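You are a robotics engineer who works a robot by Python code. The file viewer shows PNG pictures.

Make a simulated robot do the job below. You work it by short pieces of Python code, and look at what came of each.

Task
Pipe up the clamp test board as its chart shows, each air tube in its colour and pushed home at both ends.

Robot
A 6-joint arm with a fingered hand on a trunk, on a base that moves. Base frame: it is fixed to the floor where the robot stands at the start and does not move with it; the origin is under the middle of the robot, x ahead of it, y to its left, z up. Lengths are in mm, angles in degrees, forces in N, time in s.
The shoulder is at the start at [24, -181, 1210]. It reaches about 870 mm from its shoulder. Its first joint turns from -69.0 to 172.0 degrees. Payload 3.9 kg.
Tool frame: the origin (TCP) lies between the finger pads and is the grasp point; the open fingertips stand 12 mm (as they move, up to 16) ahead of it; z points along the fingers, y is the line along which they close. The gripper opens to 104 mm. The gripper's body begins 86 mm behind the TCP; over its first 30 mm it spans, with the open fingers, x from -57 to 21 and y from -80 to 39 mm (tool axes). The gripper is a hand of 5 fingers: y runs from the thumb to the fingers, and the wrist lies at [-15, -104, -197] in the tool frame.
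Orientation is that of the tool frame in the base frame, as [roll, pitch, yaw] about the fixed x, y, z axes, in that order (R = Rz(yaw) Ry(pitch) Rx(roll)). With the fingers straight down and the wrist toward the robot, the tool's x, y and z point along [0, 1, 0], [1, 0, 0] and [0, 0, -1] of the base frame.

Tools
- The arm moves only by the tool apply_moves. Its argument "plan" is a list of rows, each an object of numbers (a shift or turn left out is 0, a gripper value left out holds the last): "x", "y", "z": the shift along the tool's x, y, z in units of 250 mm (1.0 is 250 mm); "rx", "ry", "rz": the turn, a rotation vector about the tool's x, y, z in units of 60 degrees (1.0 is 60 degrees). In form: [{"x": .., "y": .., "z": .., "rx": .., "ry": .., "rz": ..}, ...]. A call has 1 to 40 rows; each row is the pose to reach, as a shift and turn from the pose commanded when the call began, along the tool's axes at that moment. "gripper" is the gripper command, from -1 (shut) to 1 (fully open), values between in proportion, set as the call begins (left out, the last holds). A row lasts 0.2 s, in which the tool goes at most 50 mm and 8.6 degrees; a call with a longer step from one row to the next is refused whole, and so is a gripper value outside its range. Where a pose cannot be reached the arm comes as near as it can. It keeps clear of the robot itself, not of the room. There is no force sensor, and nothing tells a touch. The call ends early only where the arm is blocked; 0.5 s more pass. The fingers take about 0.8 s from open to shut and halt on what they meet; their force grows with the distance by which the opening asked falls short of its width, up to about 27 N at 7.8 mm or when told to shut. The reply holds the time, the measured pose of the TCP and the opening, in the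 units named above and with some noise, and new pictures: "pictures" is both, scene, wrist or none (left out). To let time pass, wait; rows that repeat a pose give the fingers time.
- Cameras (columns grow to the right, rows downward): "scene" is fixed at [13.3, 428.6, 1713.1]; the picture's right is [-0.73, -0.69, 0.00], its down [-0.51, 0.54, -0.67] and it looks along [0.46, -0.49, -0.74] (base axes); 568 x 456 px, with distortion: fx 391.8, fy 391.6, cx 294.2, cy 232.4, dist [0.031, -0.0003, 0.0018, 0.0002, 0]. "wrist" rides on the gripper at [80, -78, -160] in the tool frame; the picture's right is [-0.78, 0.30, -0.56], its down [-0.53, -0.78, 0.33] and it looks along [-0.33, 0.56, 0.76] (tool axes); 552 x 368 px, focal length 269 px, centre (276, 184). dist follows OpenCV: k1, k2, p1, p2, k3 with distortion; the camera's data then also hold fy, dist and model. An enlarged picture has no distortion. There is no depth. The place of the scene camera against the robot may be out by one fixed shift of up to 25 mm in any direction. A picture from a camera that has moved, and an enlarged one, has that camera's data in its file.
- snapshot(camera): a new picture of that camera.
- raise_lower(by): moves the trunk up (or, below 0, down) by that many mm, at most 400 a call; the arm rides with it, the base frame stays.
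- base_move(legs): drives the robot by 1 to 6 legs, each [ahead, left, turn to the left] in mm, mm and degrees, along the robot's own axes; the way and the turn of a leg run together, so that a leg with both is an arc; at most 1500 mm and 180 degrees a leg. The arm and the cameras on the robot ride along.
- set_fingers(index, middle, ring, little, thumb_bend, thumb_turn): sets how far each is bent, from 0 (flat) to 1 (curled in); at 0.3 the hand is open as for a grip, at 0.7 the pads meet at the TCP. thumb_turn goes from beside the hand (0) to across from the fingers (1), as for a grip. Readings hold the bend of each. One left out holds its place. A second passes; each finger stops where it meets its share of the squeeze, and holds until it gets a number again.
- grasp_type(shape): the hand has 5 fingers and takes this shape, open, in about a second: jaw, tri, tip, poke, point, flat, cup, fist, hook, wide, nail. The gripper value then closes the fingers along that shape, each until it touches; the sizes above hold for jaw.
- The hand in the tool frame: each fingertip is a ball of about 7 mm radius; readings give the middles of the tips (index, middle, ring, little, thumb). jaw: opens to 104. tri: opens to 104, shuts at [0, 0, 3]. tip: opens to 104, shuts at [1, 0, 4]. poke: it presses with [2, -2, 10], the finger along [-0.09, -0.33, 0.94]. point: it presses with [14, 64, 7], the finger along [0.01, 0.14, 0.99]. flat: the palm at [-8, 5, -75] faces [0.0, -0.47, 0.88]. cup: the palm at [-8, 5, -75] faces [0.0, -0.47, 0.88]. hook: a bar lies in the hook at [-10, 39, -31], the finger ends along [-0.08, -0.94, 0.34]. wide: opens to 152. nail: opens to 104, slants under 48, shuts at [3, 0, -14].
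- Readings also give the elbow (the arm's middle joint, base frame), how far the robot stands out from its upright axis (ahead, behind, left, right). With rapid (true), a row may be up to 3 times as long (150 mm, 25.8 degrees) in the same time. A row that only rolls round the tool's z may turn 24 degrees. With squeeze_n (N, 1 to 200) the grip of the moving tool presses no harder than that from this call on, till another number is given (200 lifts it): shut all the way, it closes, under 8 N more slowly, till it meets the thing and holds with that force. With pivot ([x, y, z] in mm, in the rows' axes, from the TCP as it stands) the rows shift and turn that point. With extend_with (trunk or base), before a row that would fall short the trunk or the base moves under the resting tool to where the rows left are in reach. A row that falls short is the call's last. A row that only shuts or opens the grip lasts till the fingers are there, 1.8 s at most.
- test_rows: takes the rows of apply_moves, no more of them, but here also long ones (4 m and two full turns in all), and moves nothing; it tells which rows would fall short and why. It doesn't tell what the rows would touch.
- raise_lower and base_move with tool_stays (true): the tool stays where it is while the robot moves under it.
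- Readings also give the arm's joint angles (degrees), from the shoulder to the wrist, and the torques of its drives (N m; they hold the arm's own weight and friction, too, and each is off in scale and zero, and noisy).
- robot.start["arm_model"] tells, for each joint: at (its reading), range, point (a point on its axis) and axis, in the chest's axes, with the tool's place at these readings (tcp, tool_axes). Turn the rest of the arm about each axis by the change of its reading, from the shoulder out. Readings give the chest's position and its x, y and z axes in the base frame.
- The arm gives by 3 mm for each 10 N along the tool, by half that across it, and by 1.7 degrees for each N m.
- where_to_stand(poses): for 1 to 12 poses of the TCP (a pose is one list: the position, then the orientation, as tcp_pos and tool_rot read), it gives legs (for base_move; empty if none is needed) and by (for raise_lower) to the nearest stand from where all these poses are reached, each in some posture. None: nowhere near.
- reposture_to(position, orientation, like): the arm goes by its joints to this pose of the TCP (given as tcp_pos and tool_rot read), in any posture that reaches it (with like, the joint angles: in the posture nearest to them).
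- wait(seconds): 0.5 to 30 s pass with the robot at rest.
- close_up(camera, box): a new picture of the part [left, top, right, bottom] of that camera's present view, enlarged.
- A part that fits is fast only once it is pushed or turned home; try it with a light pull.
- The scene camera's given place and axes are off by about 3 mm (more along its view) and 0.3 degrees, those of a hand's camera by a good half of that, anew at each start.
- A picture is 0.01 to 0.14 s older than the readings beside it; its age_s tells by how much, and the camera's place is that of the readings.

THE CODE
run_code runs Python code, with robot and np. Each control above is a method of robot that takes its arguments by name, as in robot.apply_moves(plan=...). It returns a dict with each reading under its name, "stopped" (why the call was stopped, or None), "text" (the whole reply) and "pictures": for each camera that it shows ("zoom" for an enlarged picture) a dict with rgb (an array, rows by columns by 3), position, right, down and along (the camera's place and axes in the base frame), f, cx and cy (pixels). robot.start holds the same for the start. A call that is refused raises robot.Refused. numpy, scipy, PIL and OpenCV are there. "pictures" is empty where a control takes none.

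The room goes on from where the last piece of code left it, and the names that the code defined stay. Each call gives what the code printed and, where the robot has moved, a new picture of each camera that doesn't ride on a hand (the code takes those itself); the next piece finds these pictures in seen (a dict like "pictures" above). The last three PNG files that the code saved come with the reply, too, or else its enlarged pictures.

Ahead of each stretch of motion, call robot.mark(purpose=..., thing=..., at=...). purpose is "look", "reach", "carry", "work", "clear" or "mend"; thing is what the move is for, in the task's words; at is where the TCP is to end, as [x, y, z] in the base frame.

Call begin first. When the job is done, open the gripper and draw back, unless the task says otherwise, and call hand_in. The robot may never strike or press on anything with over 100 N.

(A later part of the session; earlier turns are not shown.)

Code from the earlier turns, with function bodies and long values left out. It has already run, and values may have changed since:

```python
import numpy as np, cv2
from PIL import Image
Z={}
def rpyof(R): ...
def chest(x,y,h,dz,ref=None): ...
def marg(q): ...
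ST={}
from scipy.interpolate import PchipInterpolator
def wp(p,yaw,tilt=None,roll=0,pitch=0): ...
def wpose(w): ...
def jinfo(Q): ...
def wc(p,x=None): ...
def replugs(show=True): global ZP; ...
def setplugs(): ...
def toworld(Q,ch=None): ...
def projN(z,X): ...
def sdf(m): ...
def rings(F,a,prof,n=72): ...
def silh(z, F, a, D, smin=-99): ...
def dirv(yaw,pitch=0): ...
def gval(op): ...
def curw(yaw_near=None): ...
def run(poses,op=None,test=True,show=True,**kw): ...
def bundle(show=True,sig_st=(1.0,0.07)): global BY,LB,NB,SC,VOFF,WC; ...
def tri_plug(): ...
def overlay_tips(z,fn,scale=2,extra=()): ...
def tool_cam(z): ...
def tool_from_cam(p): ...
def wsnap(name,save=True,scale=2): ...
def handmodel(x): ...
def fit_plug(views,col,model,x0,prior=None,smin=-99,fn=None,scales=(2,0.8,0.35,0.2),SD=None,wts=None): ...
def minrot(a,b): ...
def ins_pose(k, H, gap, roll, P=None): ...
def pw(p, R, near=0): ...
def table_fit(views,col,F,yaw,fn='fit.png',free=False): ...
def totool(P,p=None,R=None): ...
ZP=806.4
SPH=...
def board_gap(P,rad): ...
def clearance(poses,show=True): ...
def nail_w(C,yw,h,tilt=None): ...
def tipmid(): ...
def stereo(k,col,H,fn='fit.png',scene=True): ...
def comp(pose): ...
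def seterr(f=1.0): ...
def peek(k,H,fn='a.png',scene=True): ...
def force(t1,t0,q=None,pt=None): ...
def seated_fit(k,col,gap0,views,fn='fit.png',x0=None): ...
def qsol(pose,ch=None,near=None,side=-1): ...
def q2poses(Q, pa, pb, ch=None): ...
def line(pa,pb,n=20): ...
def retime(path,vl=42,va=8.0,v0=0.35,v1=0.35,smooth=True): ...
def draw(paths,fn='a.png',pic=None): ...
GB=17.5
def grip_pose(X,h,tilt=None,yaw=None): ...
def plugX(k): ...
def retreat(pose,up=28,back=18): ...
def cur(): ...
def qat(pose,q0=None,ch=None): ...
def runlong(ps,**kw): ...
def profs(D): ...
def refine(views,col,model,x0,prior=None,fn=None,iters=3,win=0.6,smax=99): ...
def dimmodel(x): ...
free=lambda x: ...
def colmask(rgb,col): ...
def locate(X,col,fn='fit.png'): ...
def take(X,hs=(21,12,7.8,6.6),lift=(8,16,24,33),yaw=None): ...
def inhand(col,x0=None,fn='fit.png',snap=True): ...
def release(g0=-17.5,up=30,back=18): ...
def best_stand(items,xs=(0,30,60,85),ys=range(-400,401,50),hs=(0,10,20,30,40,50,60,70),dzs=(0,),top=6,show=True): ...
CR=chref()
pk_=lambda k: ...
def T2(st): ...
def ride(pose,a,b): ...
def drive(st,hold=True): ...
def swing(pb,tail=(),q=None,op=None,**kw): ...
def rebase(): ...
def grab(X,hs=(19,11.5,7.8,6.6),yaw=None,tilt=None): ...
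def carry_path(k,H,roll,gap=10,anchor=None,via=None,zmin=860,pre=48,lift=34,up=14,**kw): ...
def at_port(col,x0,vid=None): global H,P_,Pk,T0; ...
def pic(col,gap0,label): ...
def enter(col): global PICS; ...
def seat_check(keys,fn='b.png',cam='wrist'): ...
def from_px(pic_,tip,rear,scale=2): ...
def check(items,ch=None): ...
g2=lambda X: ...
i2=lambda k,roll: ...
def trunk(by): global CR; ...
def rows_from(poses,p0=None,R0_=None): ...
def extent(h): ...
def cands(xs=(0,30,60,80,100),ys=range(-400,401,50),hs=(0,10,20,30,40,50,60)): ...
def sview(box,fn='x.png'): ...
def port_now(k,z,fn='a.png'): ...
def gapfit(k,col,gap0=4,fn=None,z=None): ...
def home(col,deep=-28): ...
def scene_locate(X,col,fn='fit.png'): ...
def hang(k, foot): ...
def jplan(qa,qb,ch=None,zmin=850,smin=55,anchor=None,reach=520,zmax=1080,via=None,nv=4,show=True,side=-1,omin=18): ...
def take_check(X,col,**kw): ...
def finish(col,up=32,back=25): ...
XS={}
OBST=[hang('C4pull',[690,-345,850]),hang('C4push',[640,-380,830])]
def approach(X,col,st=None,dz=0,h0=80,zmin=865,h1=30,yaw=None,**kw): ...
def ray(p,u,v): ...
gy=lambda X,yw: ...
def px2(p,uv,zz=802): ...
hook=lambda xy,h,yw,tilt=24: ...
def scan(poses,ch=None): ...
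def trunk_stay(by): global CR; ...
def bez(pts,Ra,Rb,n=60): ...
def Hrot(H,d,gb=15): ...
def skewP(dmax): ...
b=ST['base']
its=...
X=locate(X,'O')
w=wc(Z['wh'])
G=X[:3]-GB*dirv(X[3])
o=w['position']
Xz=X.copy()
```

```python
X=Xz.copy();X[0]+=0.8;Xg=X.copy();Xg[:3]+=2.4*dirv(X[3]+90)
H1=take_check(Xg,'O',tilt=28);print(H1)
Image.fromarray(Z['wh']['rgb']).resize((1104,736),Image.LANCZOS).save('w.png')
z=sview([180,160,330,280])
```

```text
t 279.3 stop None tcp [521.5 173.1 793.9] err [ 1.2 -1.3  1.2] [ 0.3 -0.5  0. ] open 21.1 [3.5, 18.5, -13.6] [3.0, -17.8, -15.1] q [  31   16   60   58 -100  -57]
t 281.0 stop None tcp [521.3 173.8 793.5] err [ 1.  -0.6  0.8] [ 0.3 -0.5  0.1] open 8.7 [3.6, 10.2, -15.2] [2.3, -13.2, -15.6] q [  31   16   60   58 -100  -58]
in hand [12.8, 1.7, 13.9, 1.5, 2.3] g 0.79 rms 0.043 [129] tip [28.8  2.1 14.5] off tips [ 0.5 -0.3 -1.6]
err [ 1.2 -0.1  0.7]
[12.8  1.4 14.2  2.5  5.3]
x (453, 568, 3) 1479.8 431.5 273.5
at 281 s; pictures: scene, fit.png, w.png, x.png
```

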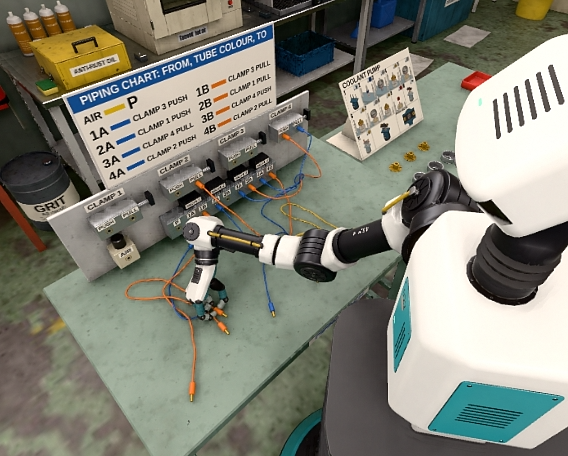

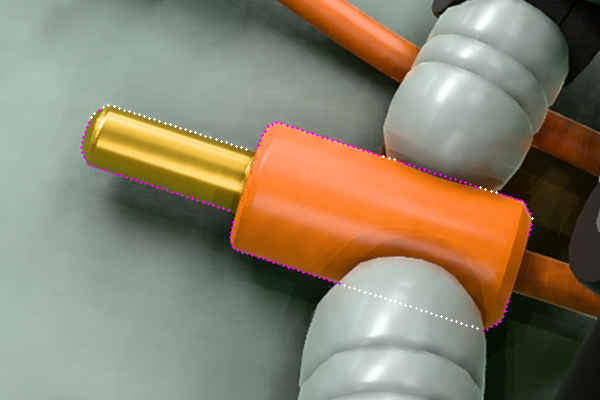

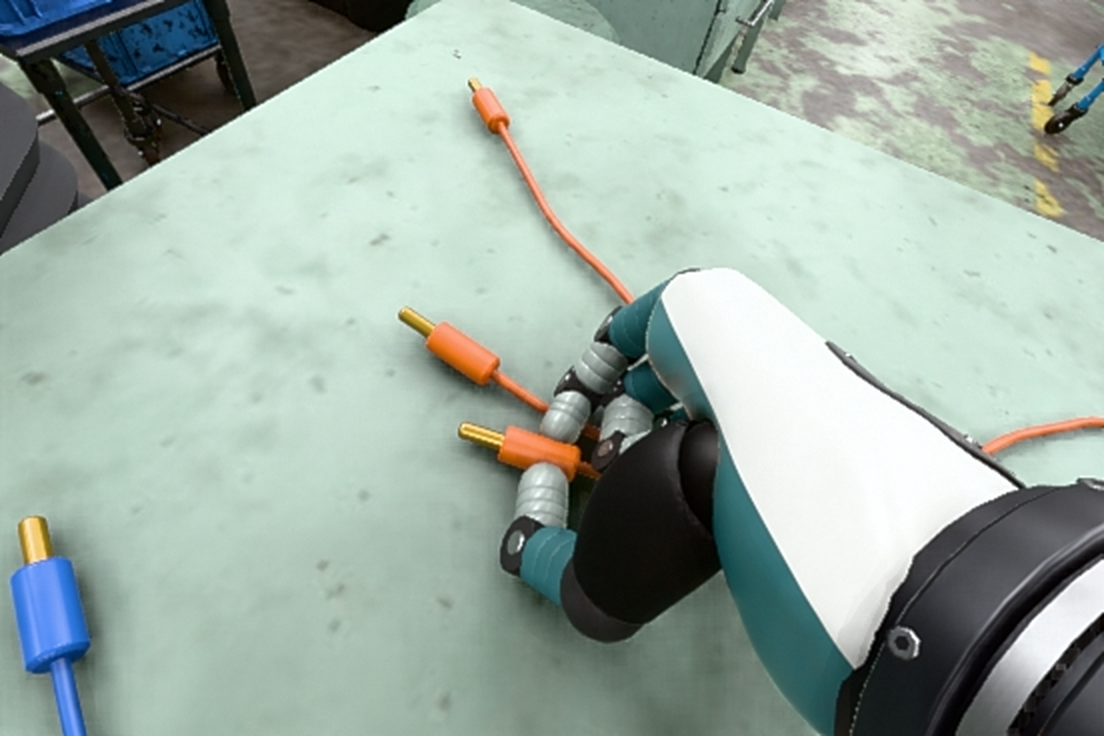

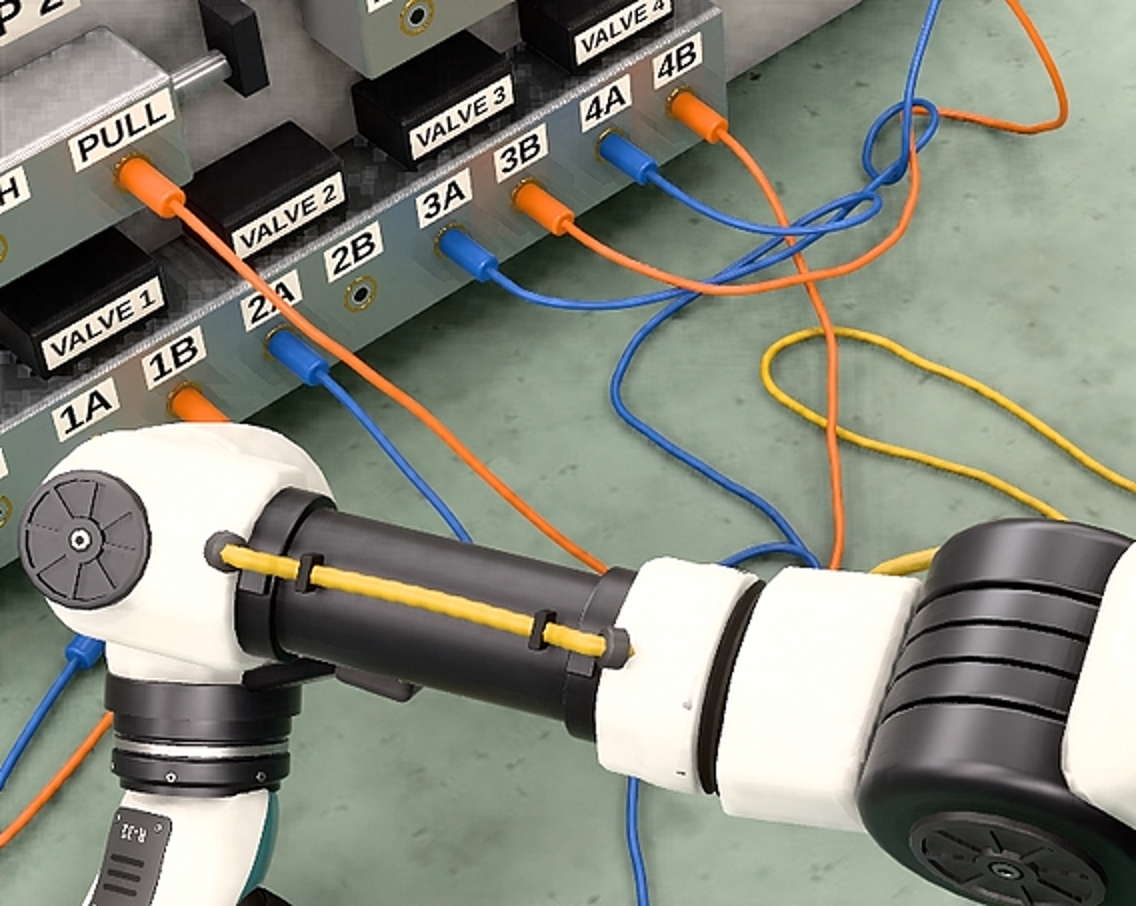

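```python
zs=z
for foot in ([610,-50],[600,-20]):
    a=np.array([768,-2.]);d=np.array(foot)-a;n=np.r_[-d[1],d[0],0];o=[]
    for uv in [(180,207),(240,265),(320,340),(420,415),(520,500),(605,572)]:
        o_,dd=ray(zs,uv[0]/2,uv[1]/2);o.append(o_+dd*((np.r_[a,0]-o_)@n)/(dd@n))
    print(np.round(o).tolist())
    if foot[0]==610: O3h=np.array(o)
OBST[2]=PchipInterpolator(np.arange(6),O3h)(np.linspace(0,5,11))
K='2B';ROLL=12
p,R=ins_pose(K,H1,-22,ROLL)
for k,(c,rad) in SPH.items():
    P=p+R@np.array(c);print(k,np.round(P),rad,'to tube %.0f'%(np.linalg.norm(OBST[2]-P,axis=1).min()-rad))
ps=carry_path(K,H1,ROLL,pre=70,up=30,omin=15)
for p,R in ps[::2]: print(np.round(p),np.round(rpyof(R)),'tube %.0f'%min(np.linalg.norm(OBST[2]-(p+R@np.array(c)),axis=1).min()-rad for c,rad in SPH.values()))
```

```text
[[766.0, -3.0, 975.0], [744.0, -9.0, 955.0], [714.0, -18.0, 930.0], [674.0, -31.0, 908.0], [635.0, -43.0, 881.0], [601.0, -53.0, 857.0]]
[[765.0, -2.0, 975.0], [737.0, -5.0, 962.0], [699.0, -9.0, 945.0], [651.0, -15.0, 936.0], [604.0, -20.0, 921.0], [565.0, -24.0, 908.0]]
cam [ 794.  -45. 1044.] 21 to tube 65
stalk [ 759.  -34. 1031.] 14 to tube 51
body [726. -82. 928.] 45 to tube 19
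thumbbase [755. -52. 919.] 28 to tube 23
knuck [ 737. -126.  892.] 32 to tube 82
wrist [ 694.  -15. 1033.] 58 to tube 34
little [ 726. -103.  860.] 9 to tube 92
ring [ 743. -117.  855.] 9 to tube 113
mid [ 758. -129.  857.] 9 to tube 128
jplan cost 205 marg 7 sv 0.31 tubes -16 TCP [[520, 174, 827], [548, 154, 876], [577, 138, 878], [620, 111, 879], [705, -49, 876]]
33
clear board/table {'cam': (30, 167), 'stalk': (57, 157), 'body': (52, 35), 'thumbbase': (41, 38), 'knuck': (52, 22), 'wrist': (77, 109), 'little': (87, 8), 'ring': (70, 8), 'mid': (54, 13)}
[520. 174. 800.] [-180.  -28. -172.] tube 74
[520. 174. 818.] [-180.  -28. -172.] tube 82
[527. 169. 842.] [-173.  -32.  177.] tube 88
[538. 161. 863.] [-160.  -35.  159.] tube 92
[549. 154. 876.] [-149.  -33.  140.] tube 99
[560. 146. 879.] [-142.  -27.  123.] tube 106
[573. 139. 878.] [-139.  -21.  107.] tube 104
[584. 139. 880.] [-136.  -18.   91.] tube 92
[599. 134. 882.] [-133.  -17.   74.] tube 75
[621. 109. 878.] [-134.  -13.   59.] tube 46
[650.  67. 872.] [-138.  -11.   45.] tube 3
[677.  17. 870.] [-146.  -10.   32.] tube -5
[700. -34. 874.] [-154.  -13.   20.] tube 18
[710. -73. 878.] [-161.  -17.    8.] tube 25
[700. -85. 874.] [-166.  -22.   -5.] tube 22
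[727. -87. 850.] [-167.  -24.  -10.] tube -1
[751. -88. 842.] [-167.  -24.  -10.] tube 7
at 281 s; pictures: none, as the robot has not moved
```

```python
OBST[2]=PchipInterpolator(np.arange(7),np.vstack([O3h,[580,-62,820]]))(np.linspace(0,6,19))
def tubeclear(ps):
    OB=np.vstack(OBST);pp=[q for a,b in zip(ps[:-1],ps[1:]) for q in line(a,b,4)]
    S=dict(SPH,tips=([2,0,-14],22),pin=([26,-3,-28],6));out={}
    for k,(c,rad) in S.items(): out[k]=round(min(np.linalg.norm(OB-(p+R@np.array(c)),axis=1).min()-rad for p,R in pp))
    print('tubes',out)
p0_=cur();first=[(p0_[0]+[0,0,h],p0_[1]) for h in (7,15)];pa=(p0_[0]+[0,-3,34],p0_[1])
pb=ins_pose(K,H1,150,ROLL);pb=(pb[0]+[0,-22,45],pb[1]);pc=ins_pose(K,H1,24,ROLL);pd=ins_pose(K,H1,10,ROLL)
Q=jplan(qat(pa),qsol(pb),zmin=860,via=[(0.5,np.array([515,50,895.])),(0.75,np.array([535,-50,900.]))],omin=15)
path=line(first[-1],pa)+q2poses(Q,pa,pb)+bez([pb[0],pb[0]+[45,-8,-5],pc[0]+[-40,0,5],pc[0]],pb[1],pc[1])+line(pc,pd)
ps=first+retime(path,v0=.25,v1=.15);print(len(ps));clearance(ps);tubeclear(ps)
for p,R in ps[::2]: print(np.round(p),np.round(rpyof(R)))
```

```text
jplan cost 36 marg 7 sv 0.23 tubes 41 TCP [[520, 171, 827], [518, 130, 875], [514, 81, 892], [520, 9, 897], [549, -65, 899]]
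35
clear board/table {'cam': (30, 167), 'stalk': (57, 157), 'body': (52, 35), 'thumbbase': (41, 38), 'knuck': (52, 22), 'wrist': (77, 109), 'little': (87, 8), 'ring': (70, 8), 'mid': (54, 13)}
tubes {'cam': 60, 'stalk': 61, 'body': 9, 'thumbbase': -2, 'knuck': 59, 'wrist': 55, 'little': 55, 'ring': 69, 'mid': 57, 'tips': 42, 'pin': 63}
[520. 174. 800.] [-180.  -28. -172.]
[520. 173. 818.] [-180.  -28. -172.]
[521. 157. 845.] [-172.  -30.  177.]
[519. 137. 868.] [-160.  -29.  159.]
[516. 118. 882.] [-152.  -26.  142.]
[515.  98. 889.] [-147.  -20.  126.]
[514.  76. 893.] [-145.  -13.  111.]
[515.  50. 895.] [-146.   -7.   97.]
[518.  22. 897.] [-150.   -1.   83.]
[523.  -9. 898.] [-156.    2.   68.]
[532. -38. 899.] [-162.    3.   54.]
[546. -62. 899.] [-168.   -0.   39.]
[565. -77. 897.] [-171.   -6.   25.]
[585. -89. 893.] [-171.  -14.   11.]
[ 604. -100.  889.] [-169.  -21.   -4.]
[ 657. -103.  873.] [-167.  -24.  -10.]
[725. -88. 845.] [-167.  -24.  -10.]
[751. -88. 842.] [-167.  -24.  -10.]
at 281 s; pictures: none, as the robot has not moved
```

```python
path=line(first[-1],pa)+q2poses(Q,pa,pb)+bez([pb[0],pb[0]+[45,-12,-5],pc[0]+[-30,-10,5],pc[0]],pb[1],pc[1])+line(pc,pd)
ps=first+retime(path,vl=36,v0=.25,v1=.15);tubeclear(ps)
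robot.mark(purpose='carry',thing='orange air tube plug to port 2B',at=ps[-1][0].tolist())
runlong(ps);at_port('O',H1)
```

```text
tubes {'cam': 60, 'stalk': 61, 'body': 10, 'thumbbase': 2, 'knuck': 59, 'wrist': 55, 'little': 61, 'ring': 69, 'mid': 57, 'tips': 42, 'pin': 63}
t 288.9 stop None tcp [750.1 -86.4 840.8] err [-0.7  1.2 -1.4] [0.  0.1 0.1] open 6.7 [4.2, 10.2, -12.7] [3.4, -13.0, -15.2] q [ 28  26  58 -10 -83 129]
in hand [13.7, 3.1, 9.4, 5.7, -0.5] g 0.77 rms 0.050 [160] tip [29.6  4.6  9.2] off tips [-0.  -0.1 -4.5]
port 2B score 1.07 across -0.07
err [ 1.   0.3 -2.3]
at 289 s; pictures: scene, fit.png, w.png, a.png
```

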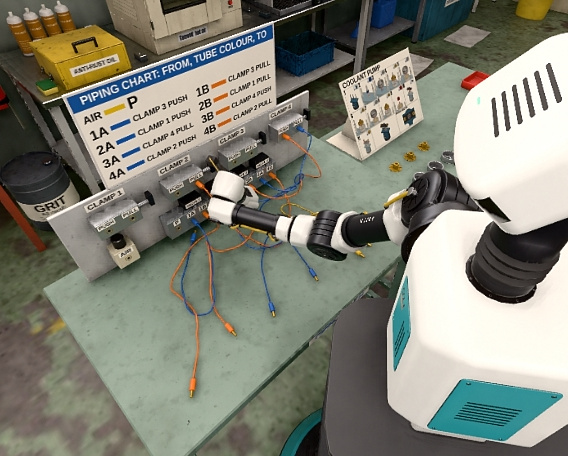

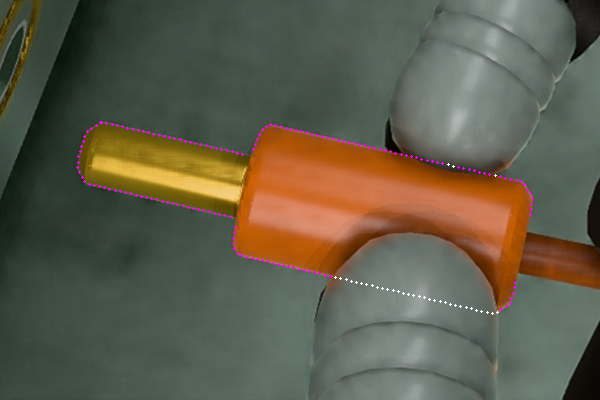

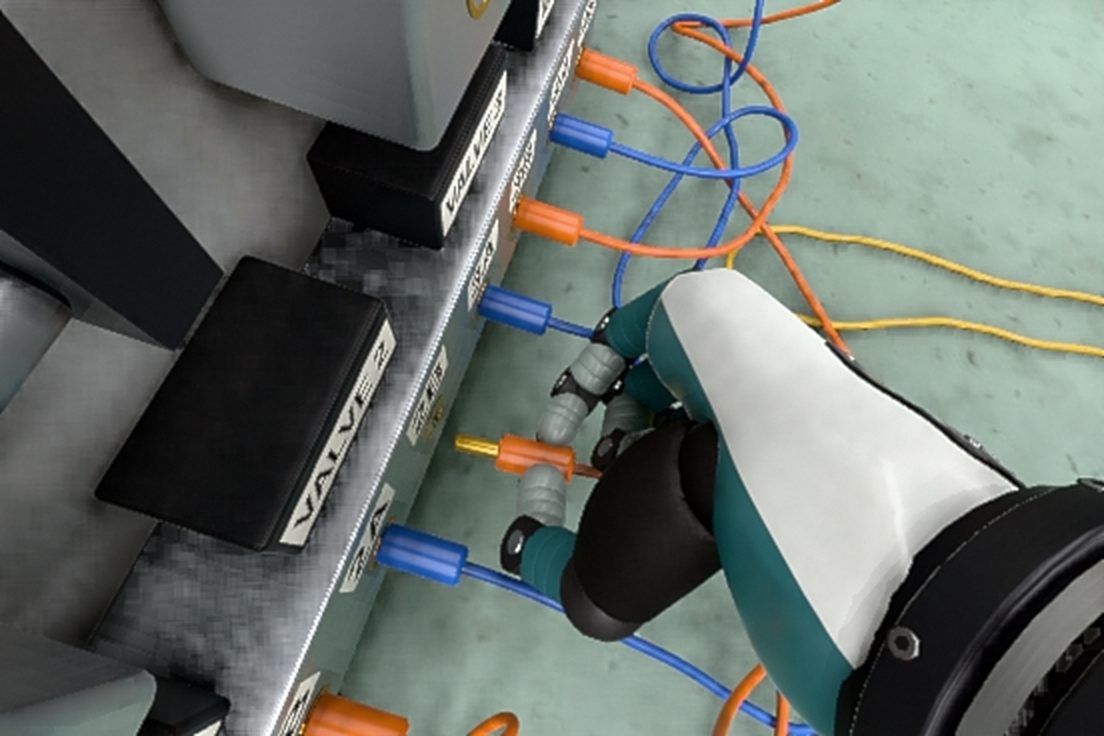

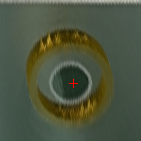

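```python
ROLL=11;P_=skewP(1.5)
print(finish('O'))
```

```text
clear board/table {'cam': (24, 226), 'stalk': (41, 215), 'body': (27, 81), 'thumbbase': (14, 91), 'knuck': (26, 60), 'wrist': (57, 168), 'little': (57, 49), 'ring': (40, 47), 'mid': (25, 50)}
t 290.8 stop None tcp [765.8 -91.2 846.2] err [-1.7 -1.1  0.7] [-0.3  0.2 -0.3] open 6.8 [4.2, 10.2, -12.7] [2.2, -12.8, -15.7] q [ 31  25  54 -16 -80 135]
2B gap 10.8 yaw 1.8 off -0.8 0.62
    in gap 10.8 hand 9.7 force [1.1 0.8 1.1]
entered True
t 292.9 stop None tcp [782.7 -90.  845.2] err [-6.3  0.9 -0.3] [-0.3  0.3 -0.1] open 5.0 [3.6, 8.8, -12.7] [-0.9, -11.9, -16.3] q [ 36  25  45 -17 -74 134]
2B gap 0.5 yaw 1.0 off -0.6 0.52
    push gap 0.5 hand -5.5 force [13.4 -1.5 -0.6]
t 293.7 stop None tcp [780.5 -90.2 844.9] err [ 2.6  0.3 -0.6] [-0.4 -0.  -0. ] open 3.7 [3.1, 8.9, -12.4] [1.1, -11.0, -14.9] q [ 33  25  49 -17 -76 134]
2B gap -0.4 yaw -0.6 off 0.8 0.56
    pull gap -0.4 hand -4.4 force [-7.8  0.2  1.7]
rest -20.131487471097337
t 295.1 stop None tcp [754.8 -94.2 876.1] err [-1.  -0.4 -0.9] [-0.2  0.2 -0.2] open 24.3 [2.2, 19.0, -14.6] [2.0, -20.4, -15.6] q [ 27  27  65 -13 -86 133]
2B gap -0.5 yaw 0.3 off -0.7 0.83
True
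at 295 s; pictures: scene, ins.png, b.png, w.png
```

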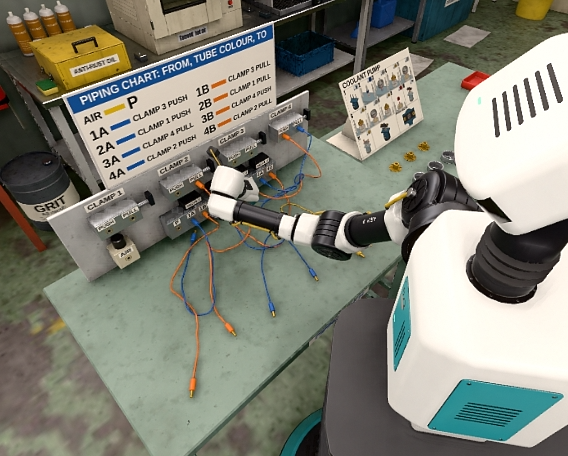

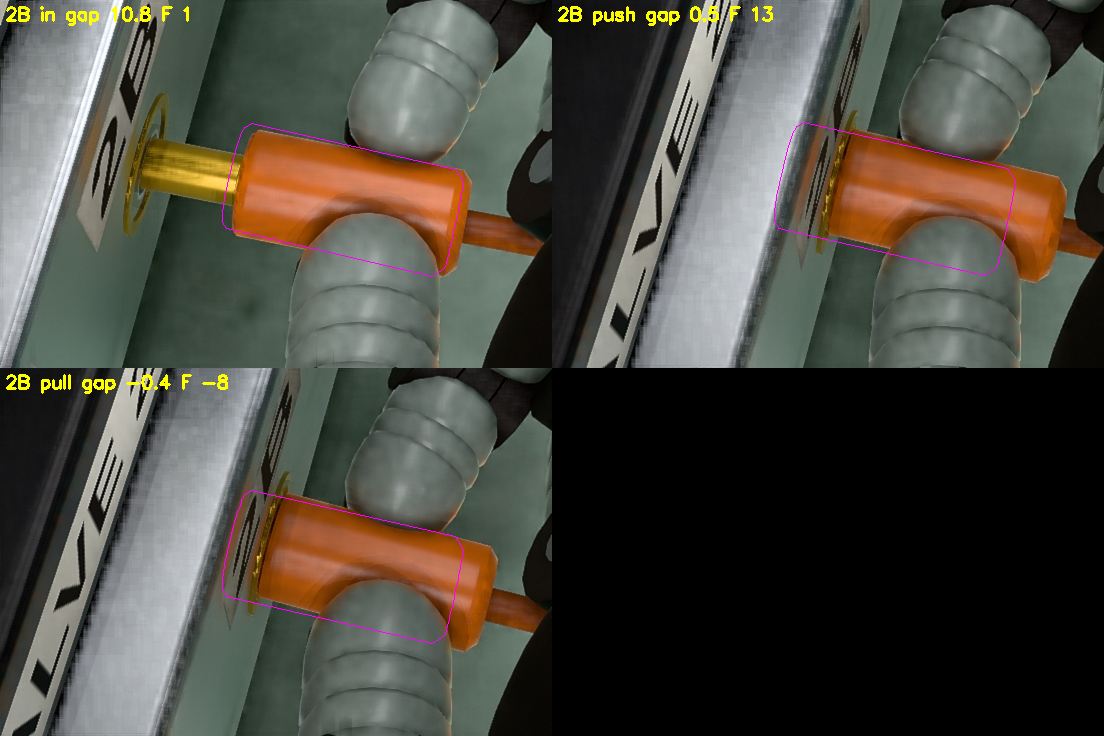

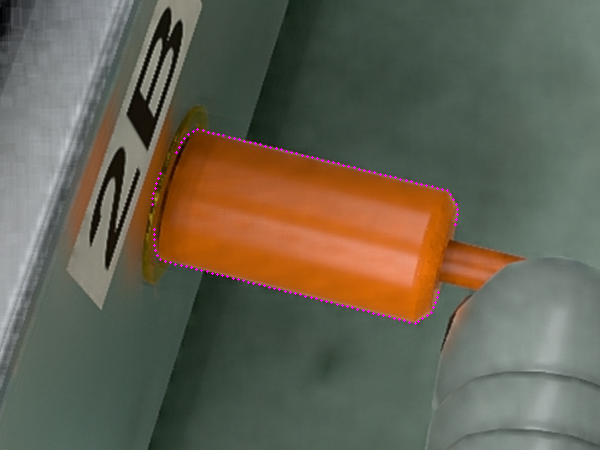

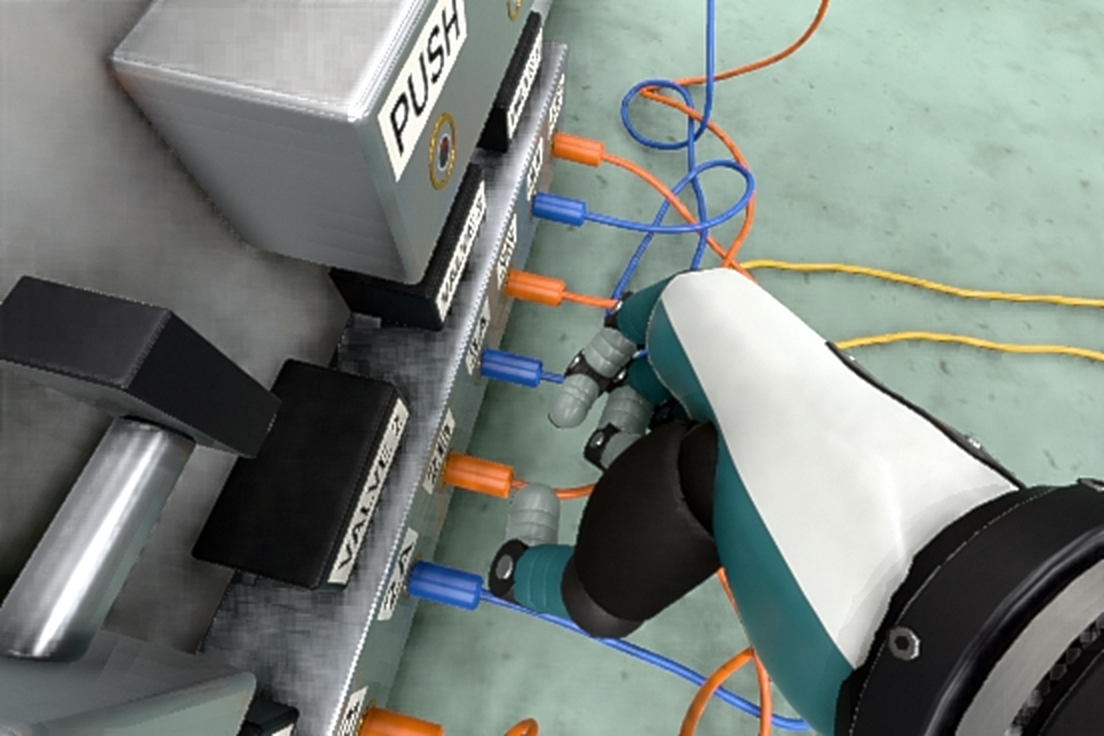

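```python
zs=sview([140,215,320,360],fn='x.png')
z2=sview([165,222,245,286],fn='a.png')
```

```text
x (453, 568, 3) 1229.3 484.2 54.6
x (453, 568, 3) 2774.7 914.0 73.8
at 295 s; pictures: x.png, a.png
```

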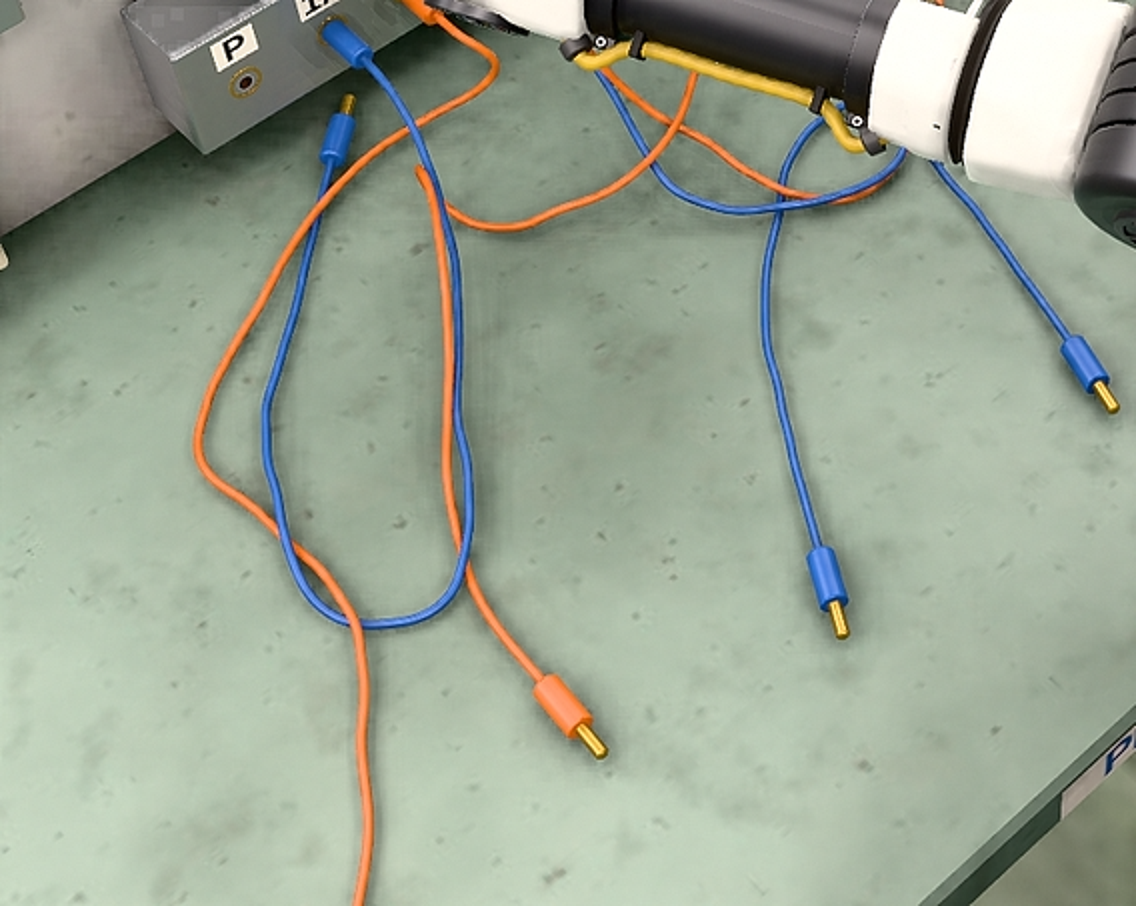

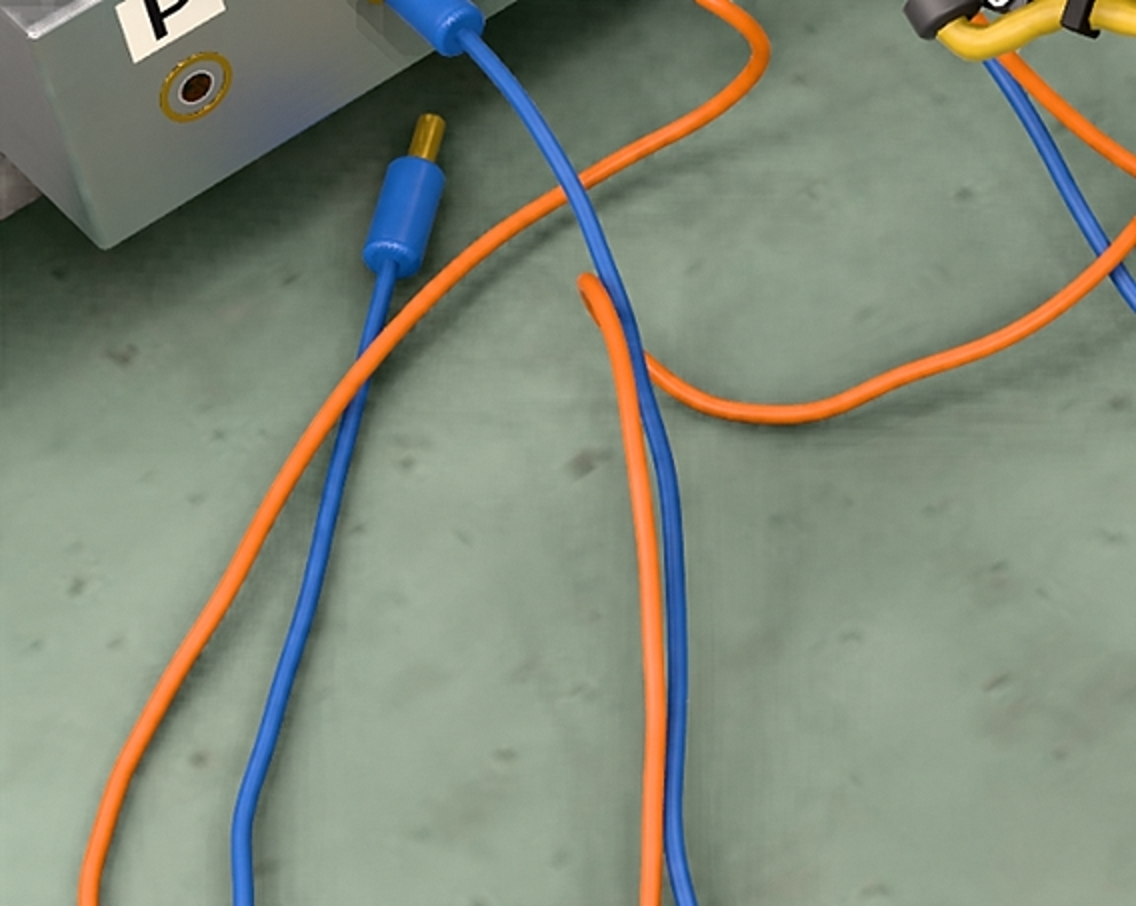

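```python
XS['B1a']=scene_locate(from_px(z2,(430,117),(390,262)),'B',fn='a.png')
XS['O2a']=scene_locate(from_px(zs,(603,755),(543,682)),'O',fn='b.png')
XS['B2a']=scene_locate(from_px(zs,(842,636),(820,550)),'B',fn='c.png')
XS['B3a']=scene_locate(from_px(zs,(1115,410),(1070,340)),'B',fn='c.png')
XS['O1a']=scene_locate(XS['O1a'],'O',fn='c.png')
print('B1',[np.round(px2(zs,uv)[:2]).tolist() for uv in [(320,215),(297,310),(267,410),(272,500),(292,560),(325,610),(380,626),(440,607),(465,560),(467,470),(458,330)]])
print('O1',[np.round(px2(zs,uv)[:2]).tolist() for uv in [(320,205),(265,300),(205,410),(205,470),(280,535),(330,580),(357,625),(362,720),(368,830)]])
print('O2',[np.round(px2(zs,uv)[:2]).tolist() for uv in [(447,350),(450,500),(468,570),(495,620),(540,678)]])
```

```text
scene plug [787.5  52.1 310.8] [162]
scene plug [453.  186.7 174.2] [154]
scene plug [419.4  77.4 149.6] [145]
scene plug [413.6 -82.4 160. ] [155]
scene plug [408.3 343.  137. ] [172]
B1 [[750.0, 95.0], [712.0, 136.0], [676.0, 179.0], [635.0, 206.0], [604.0, 218.0], [574.0, 223.0], [552.0, 212.0], [541.0, 189.0], [551.0, 168.0], [586.0, 138.0], [649.0, 93.0]]
O1 [[755.0, 91.0], [727.0, 143.0], [696.0, 198.0], [669.0, 217.0], [618.0, 214.0], [585.0, 213.0], [559.0, 218.0], [522.0, 244.0], [482.0, 271.0]]
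O2 [[644.0, 103.0], [579.0, 153.0], [546.0, 170.0], [519.0, 177.0], [485.0, 182.0]]
at 295 s; pictures: a.png, b.png, c.png
```

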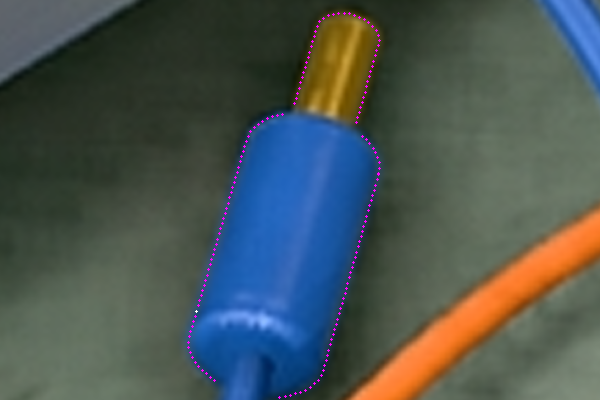

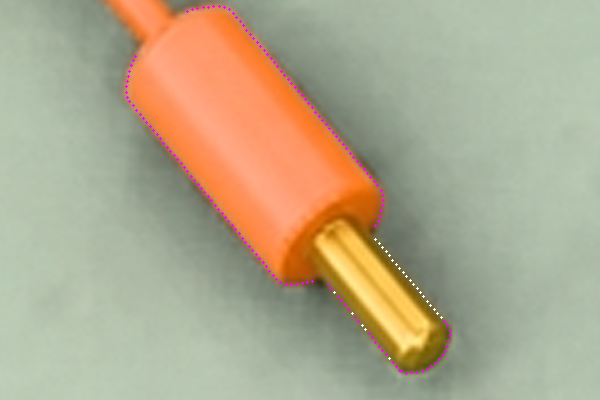

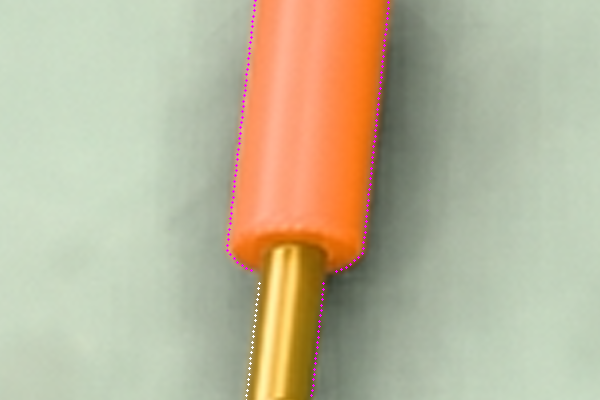

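```python
A=np.array([567.,186]);B=A+105*dirv(157)[:2]
Xn=np.array([660,148,ZP,325,0.])
for yw in (-20,10,40,70,100,130,157):
    for tl in (18,26):
        o=[]
        for p in (hook(A,8,yw,tl),hook(A,45,yw,tl),hook(B,8,yw,tl),hook(B,40,yw,tl)):
            q=qsol(p);o.append('-' if q is None else '%d/%.2f'%(marg(q),-jinfo(q)[0]))
        print(yw,tl,o)
for yw in (-35,-25,-15): check([('pick%d'%yw,grip_pose(Xn,7,yaw=yw)),('pick40',grip_pose(Xn,40,yaw=yw))])
items={'pick':[grip_pose(Xn,7,yaw=-28),grip_pose(Xn,40,yaw=-28)],'C3push':i2('C3push',15),'O1a':g2(XS['O1a']),'C3pull':i2('C3pull',15),'h-20':[hook(A,40,-20,20),hook(B,20,-20,20)],'h70':[hook(A,40,70,22),hook(B,20,70,22)]}
allp=[p for v in items.values() for p in v]
sts_,S=best_stand(allp,xs=(0,30,60),ys=range(0,401,50),hs=(10,20,30,40,50),dzs=(-80,-40,0,50),show=False)
Sg=S.reshape(len(sts_),-1,2).min(-1);print(list(items));hk=Sg[:,4:].max(1)
for lab,tot in (('B1a',np.minimum(hk,Sg[:,:2].min(1))),('all',np.minimum(hk,Sg[:,:4].min(1)))):
    print(lab)
    for i in np.argsort(-tot)[:5]: print('  ',sts_[i],np.round(Sg[i]).astype(int))
```

```text
-20 18 ['11/0.26', '5/0.32', '1/0.36', '0/0.39']
-20 26 ['7/0.27', '8/0.33', '0/0.35', '-']
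10 18 ['10/0.42', '9/0.46', '-', '-']
10 26 ['9/0.43', '8/0.48', '-', '-']
40 18 ['11/0.49', '10/0.52', '-', '-']
40 26 ['11/0.47', '10/0.51', '-', '-']
70 18 ['17/0.48', '16/0.52', '0/0.45', '-']
70 26 ['19/0.46', '18/0.50', '2/0.41', '-']
100 18 ['27/0.53', '27/0.55', '9/0.52', '8/0.55']
100 26 ['30/0.55', '31/0.56', '13/0.53', '12/0.56']
130 18 ['37/0.51', '38/0.53', '22/0.58', '22/0.56']
130 26 ['40/0.48', '42/0.51', '27/0.58', '28/0.55']
157 18 ['38/0.42', '34/0.45', '30/0.54', '30/0.54']
157 26 ['36/0.37', '32/0.41', '33/0.51', '31/0.52']
pick-35 None
pick40 None
pick-25 None
pick40 None
pick-15 (array([ 46,  -6,  19, -46, -87, 167]), 'marg 5 sv 0.12')
pick40 (array([ 42,  -6,  33, -47, -94, 159]), 'marg 13 sv 0.23')
['pick', 'C3push', 'O1a', 'C3pull', 'h-20', 'h70']
B1a
   (0, 250, 30, -40) [13 14 25  4  2 21]
   (30, 300, 20, -40) [16 11 23 -9  2 16]
   (30, 300, 20, -80) [11 13 18 -9  1 15]
   (30, 250, 30, 0) [11 15 26  7  6 17]
   (30, 300, 30, 0) [14 10 23  4  6 26]
all
   (0, 200, 30, -80) [ 8 13 22 14 -9  8]
   (0, 250, 30, -80) [ 8 15 20  7 -9 20]
   (0, 200, 30, -40) [ 7 18 23 13  2 10]
   (30, 250, 30, 0) [11 15 26  7  6 17]
   (30, 200, 30, -40) [ 9 17 18  5  1  5]
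at 295 s; pictures: none, as the robot has not moved
```

```python
items={'pick':[grip_pose(Xn,7,yaw=-28),grip_pose(Xn,35,yaw=-28)],'C3push':i2('C3push',15),'O1a':g2(np.array([470,260,ZP,145,0.])),'C3pull':i2('C3pull',15)}
hy=(-10,15,40,60)
for yw in hy: items['h%d'%yw]=[hook(A,35,yw,20),hook(B,15,yw,20)]
allp=[p for v in items.values() for p in v]
sts_,S=best_stand(allp,xs=(0,20,40),ys=range(180,341,30),hs=(20,25,30,35),dzs=(-30,0,30,60),show=False)
Sg=S.reshape(len(sts_),-1,2).min(-1);print(list(items))
for j,yw in enumerate(hy):
    tot=np.minimum(Sg[:,4+j],Sg[:,:2].min(1));print(yw)
    for i in np.argsort(-tot)[:3]: print('  ',sts_[i],np.round(Sg[i]).astype(int))
```

```text
['pick', 'C3push', 'O1a', 'C3pull', 'h-10', 'h15', 'h40', 'h60']
-10
   (20, 300, 30, 0) [14 12 31 -9 12 12 16 24]
   (40, 300, 30, 30) [11 12 33  6 11 11 15 21]
   (0, 270, 30, -30) [14 11 32 -9 10  9 13 19]
15
   (20, 300, 30, 0) [14 12 31 -9 12 12 16 24]
   (40, 300, 30, 30) [11 12 33  6 11 11 15 21]
   (40, 330, 25, 0) [17 12 31 -9 10 10 15 23]
40
   (40, 330, 25, -30) [ 13  13  28 -11   9   9  14  22]
   (20, 300, 30, 0) [14 12 31 -9 12 12 16 24]
   (40, 330, 25, 0) [17 12 31 -9 10 10 15 23]
60
   (40, 300, 25, 0) [15 15 34  5  6  5  9 16]
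   (40, 330, 25, -30) [ 13  13  28 -11   9   9  14  22]
   (40, 300, 25, -30) [13 17 31  9  5  4  7 15]
at 295 s; pictures: none, as the robot has not moved
```

```python
st=(30,300,30);YH=-10;TH=20
pre=ride(hook(A,75,YH,TH),st,ST['base']);print(pre[0],rpyof(pre[1]));check([('pre',pre)])
pa=cur();path=bez([pa[0],pa[0]+[-90,-20,15],np.array([530,-110,905.]),pre[0]+[-35,-60,25],pre[0]],pa[1],pre[1])
ps=retime(path);clearance(ps);tubeclear([pa]+ps);check([(str(i),p) for i,p in enumerate(ps)])
print([np.round(p).tolist() for p,R in ps])
```

```text
[568.9  33.3 860.6] [180.  -20.   -5.6]
pre (array([  14,    2,   88,  -40, -109,  126]), 'marg 6 sv 0.56')
clear board/table {'cam': (72, 227), 'stalk': (92, 222), 'body': (67, 103), 'thumbbase': (54, 103), 'knuck': (66, 89), 'wrist': (104, 183), 'little': (97, 77), 'ring': (80, 74), 'mid': (65, 76)}
tubes {'cam': 92, 'stalk': 90, 'body': 24, 'thumbbase': 12, 'knuck': 70, 'wrist': 78, 'little': 64, 'ring': 77, 'mid': 70, 'tips': 36, 'pin': 63}
0 (array([ 24,  28,  69, -11, -88, 133]), 'marg 27 sv 0.37')
1 (array([ 18,  29,  77,  -9, -93, 134]), 'marg 22 sv 0.40')
2 (array([ 11,  30,  88,  -8, -99, 136]), 'marg 16 sv 0.43')
3 (array([   5,   30,   97,   -8, -104,  137]), 'marg 11 sv 0.42')
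4 (array([   2,   28,  104,  -11, -109,  136]), 'marg 6 sv 0.41')
5 (array([   1,   21,  107,  -18, -112,  133]), 'marg 3 sv 0.44')
6 (array([   3,   13,  105,  -29, -113,  128]), 'marg 2 sv 0.52')
7 (array([   8,    6,   98,  -36, -111,  125]), 'marg 4 sv 0.59')
8 (array([  12,    3,   92,  -39, -110,  125]), 'marg 5 sv 0.57')
9 (array([  14,    2,   88,  -40, -109,  126]), 'marg 6 sv 0.56')
[[743.0, -96.0, 879.0], [717.0, -100.0, 883.0], [679.0, -103.0, 888.0], [640.0, -100.0, 891.0], [603.0, -91.0, 893.0], [570.0, -71.0, 891.0], [552.0, -38.0, 884.0], [554.0, -1.0, 873.0], [563.0, 22.0, 865.0], [569.0, 33.0, 861.0]]
at 295 s; pictures: none, as the robot has not moved
```

```python
pre=wpose(wp([565,-85,888],-6,28))
path=bez([pa[0],pa[0]+[-70,-22,12],pre[0]+[60,-20,3],pre[0]],pa[1],pre[1]);ps=retime(path);tubeclear([pa]+ps);check([('pre',pre)])
b0=ST['base'].copy();rd=[ride(pre,b0,b0+(np.array(st)-b0)*t) for t in np.linspace(0,1,12)];tubeclear(rd);print(rd[-1][0])
robot.mark(purpose='reach',thing='bend of the blue air tube from port 1A',at=hook(A,8,YH,TH)[0].tolist())
run(ps,op=7)
r=drive(st);assert not r['stopped']
pa=cur();pb=hook(A,30,YH,TH)
ps=retime(bez([pa[0],pa[0]+[3,45,-8],pb[0]+[0,-15,22],pb[0]],pa[1],pb[1]),v0=.5,v1=.3);run(ps)
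wsnap('w');print(ST['p']-ST['cp']);rebase()
```

```text
tubes {'cam': 92, 'stalk': 90, 'body': 24, 'thumbbase': 12, 'knuck': 71, 'wrist': 78, 'little': 66, 'ring': 78, 'mid': 89, 'tips': 39, 'pin': 67}
pre (array([  -2,   20,  106,  -26, -109,  133]), 'marg 6 sv 0.47')
tubes {'cam': 180, 'stalk': 194, 'body': 102, 'thumbbase': 90, 'knuck': 91, 'wrist': 190, 'little': 96, 'ring': 83, 'mid': 76, 'tips': 39, 'pin': 64}
[556.9  67.  888. ]
t 297.7 stop None tcp [568.  -83.4 886.6] err [ 3.   1.6 -1.4] [-0.2  0.2 -0.2] open 7.0 [3.4, 9.8, -14.0] [2.6, -12.0, -15.6] q [  -1   19  105  -28 -109  132]
clear board/table {'cam': (216, 256), 'stalk': (252, 245), 'body': (242, 123), 'thumbbase': (230, 126), 'knuck': (242, 111), 'wrist': (271, 197), 'little': (274, 96), 'ring': (257, 96), 'mid': (242, 101)}
leg [109.9 159.1] -4.399999999999999
t 300.0 stop None tcp [560.5, 67.3, 889.2] [179.9, -27.8, -10.6] open 7.0 idx [3.8, 11.3, -14.0] thumb [2.6, -12.0, -15.6] 
  q [-0.9, 18.9, 0.0, 105.4, -27.4, -109.2, 131.8] base [28.8, 296.0, 30.4] chest [10.5, 279.6, 1285.5]
ridden aim - measured [-4.  -1.2  1.6]
t 302.3 stop None tcp [567.5 183.8 816.2] err [-2.3 -0.9  0.6] [-0.2  0.2  0.4] open 7.0 [3.8, 11.3, -14.0] [2.6, -12.0, -15.6] q [  12    1   82  -40 -103  130]
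[-2.   0.2  0.5]
at 302 s; pictures: scene, w.png
```

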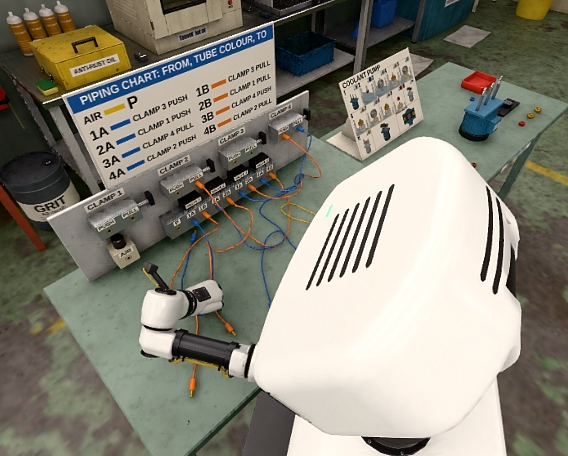

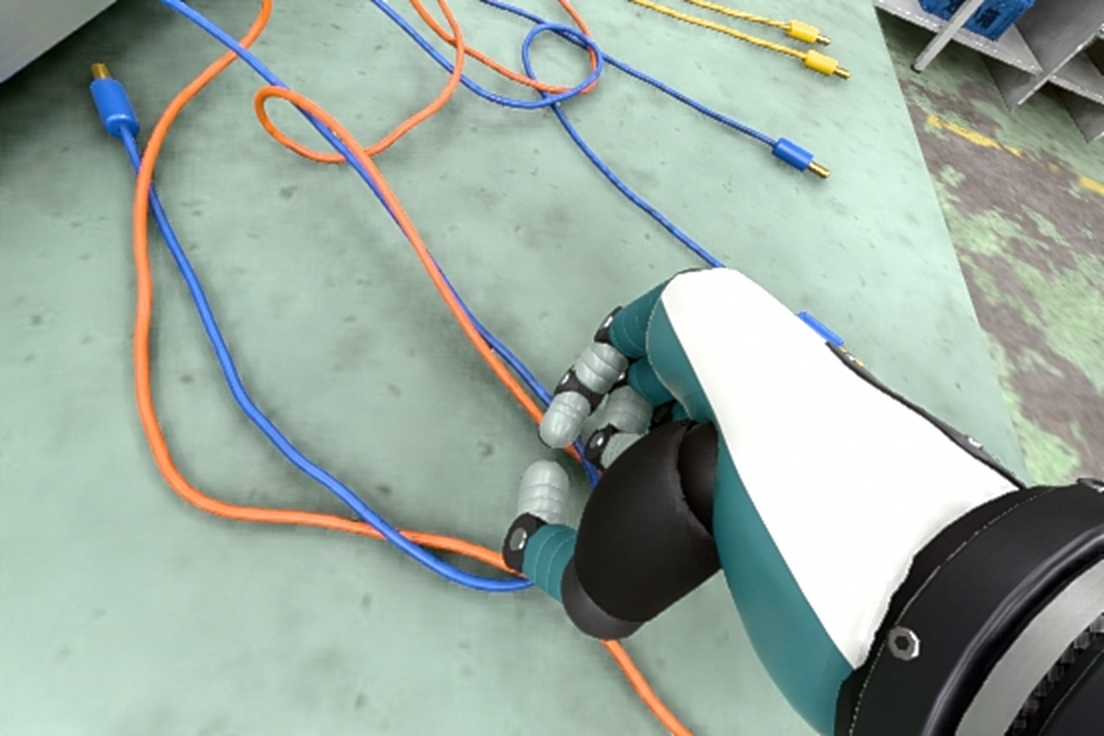

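```python
w=wc(Z['w'])
for nm,L,zz in (('O2',[(500,368),(540,418),(575,452)],803),('B1b',[(520,365),(550,405),(592,472)],805),('O1',[(450,545),(500,565),(612,645),(680,728)],803),('B1a',[(480,582),(525,583)],802)):
    print(nm,[np.round(px2(w,uv,zz)[:2]).tolist() for uv in L])
for P in (A,B):
    p,R=hook(P,8,YH,TH);print([np.round(p+R@np.array(ST['r']['fingertips'][i]),1) for i in (0,4)],[np.round(p+R@np.array(SPH[k][0])) for k in ('little','ring','mid')])
```

```text
O2 [[588.0, 140.0], [568.0, 158.0], [551.0, 169.0]]
B1b [[581.0, 137.0], [565.0, 152.0], [544.0, 177.0]]
O1 [[592.0, 215.0], [573.0, 218.0], [530.0, 236.0], [505.0, 257.0]]
B1a [[579.0, 224.0], [563.0, 222.0]]
[array([566.7, 173.8, 808. ]), array([569.1, 197. , 809.1])] [array([514., 179., 819.]), array([530., 163., 816.]), array([544., 151., 818.])]
[array([470. , 214.8, 808. ]), array([472.4, 238. , 809.1])] [array([418., 220., 819.]), array([433., 204., 816.]), array([447., 192., 818.])]
at 302 s; pictures: none, as the robot has not moved
```

```python
A2=A+[0,3];dv=dirv(157)[:2]
robot.mark(purpose='work',thing='draw the blue air tube back so its plug comes out from the valve block',at=hook(A2+105*dv,8,YH,TH)[0].tolist())
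ps=[hook(A2,h,YH,TH) for h in (19,11.5,8.6)]+[hook(A2+d*dv,8.3,YH,TH) for d in (5,14,26,39,51,60)]
r=run(ps)
wsnap('w');z=sview([150,205,270,330])
```

```text
Traceback (most recent call last):
  File "code170", line 4, in <module>
    r=run(ps)
  File "code36", line 9, in run
    if not t['text'].startswith('every row is in reach'): raise RuntimeError('TEST: '+t['text'])
                                                          ^^^^^^^^^^^^^^^^^^^^^^^^^^^^^^^^^^^^^^
RuntimeError: TEST: would fall short: row 8, 9 (row 8: the arm would meet the robot's body; short by 6.0 mm and 0.0 degrees; another posture of the arm reaches the last pose; with extend_with the robot looks for a place from which the rows are in reach)
fingertips at the last pose, as now bent (base frame): [[511.0, 200.0, 808.0], [492.0, 218.0, 835.0], [474.0, 225.0, 838.0], [462.0, 228.0, 840.0], [514.0, 222.0, 809.0]]
at 302 s; pictures: scene
```

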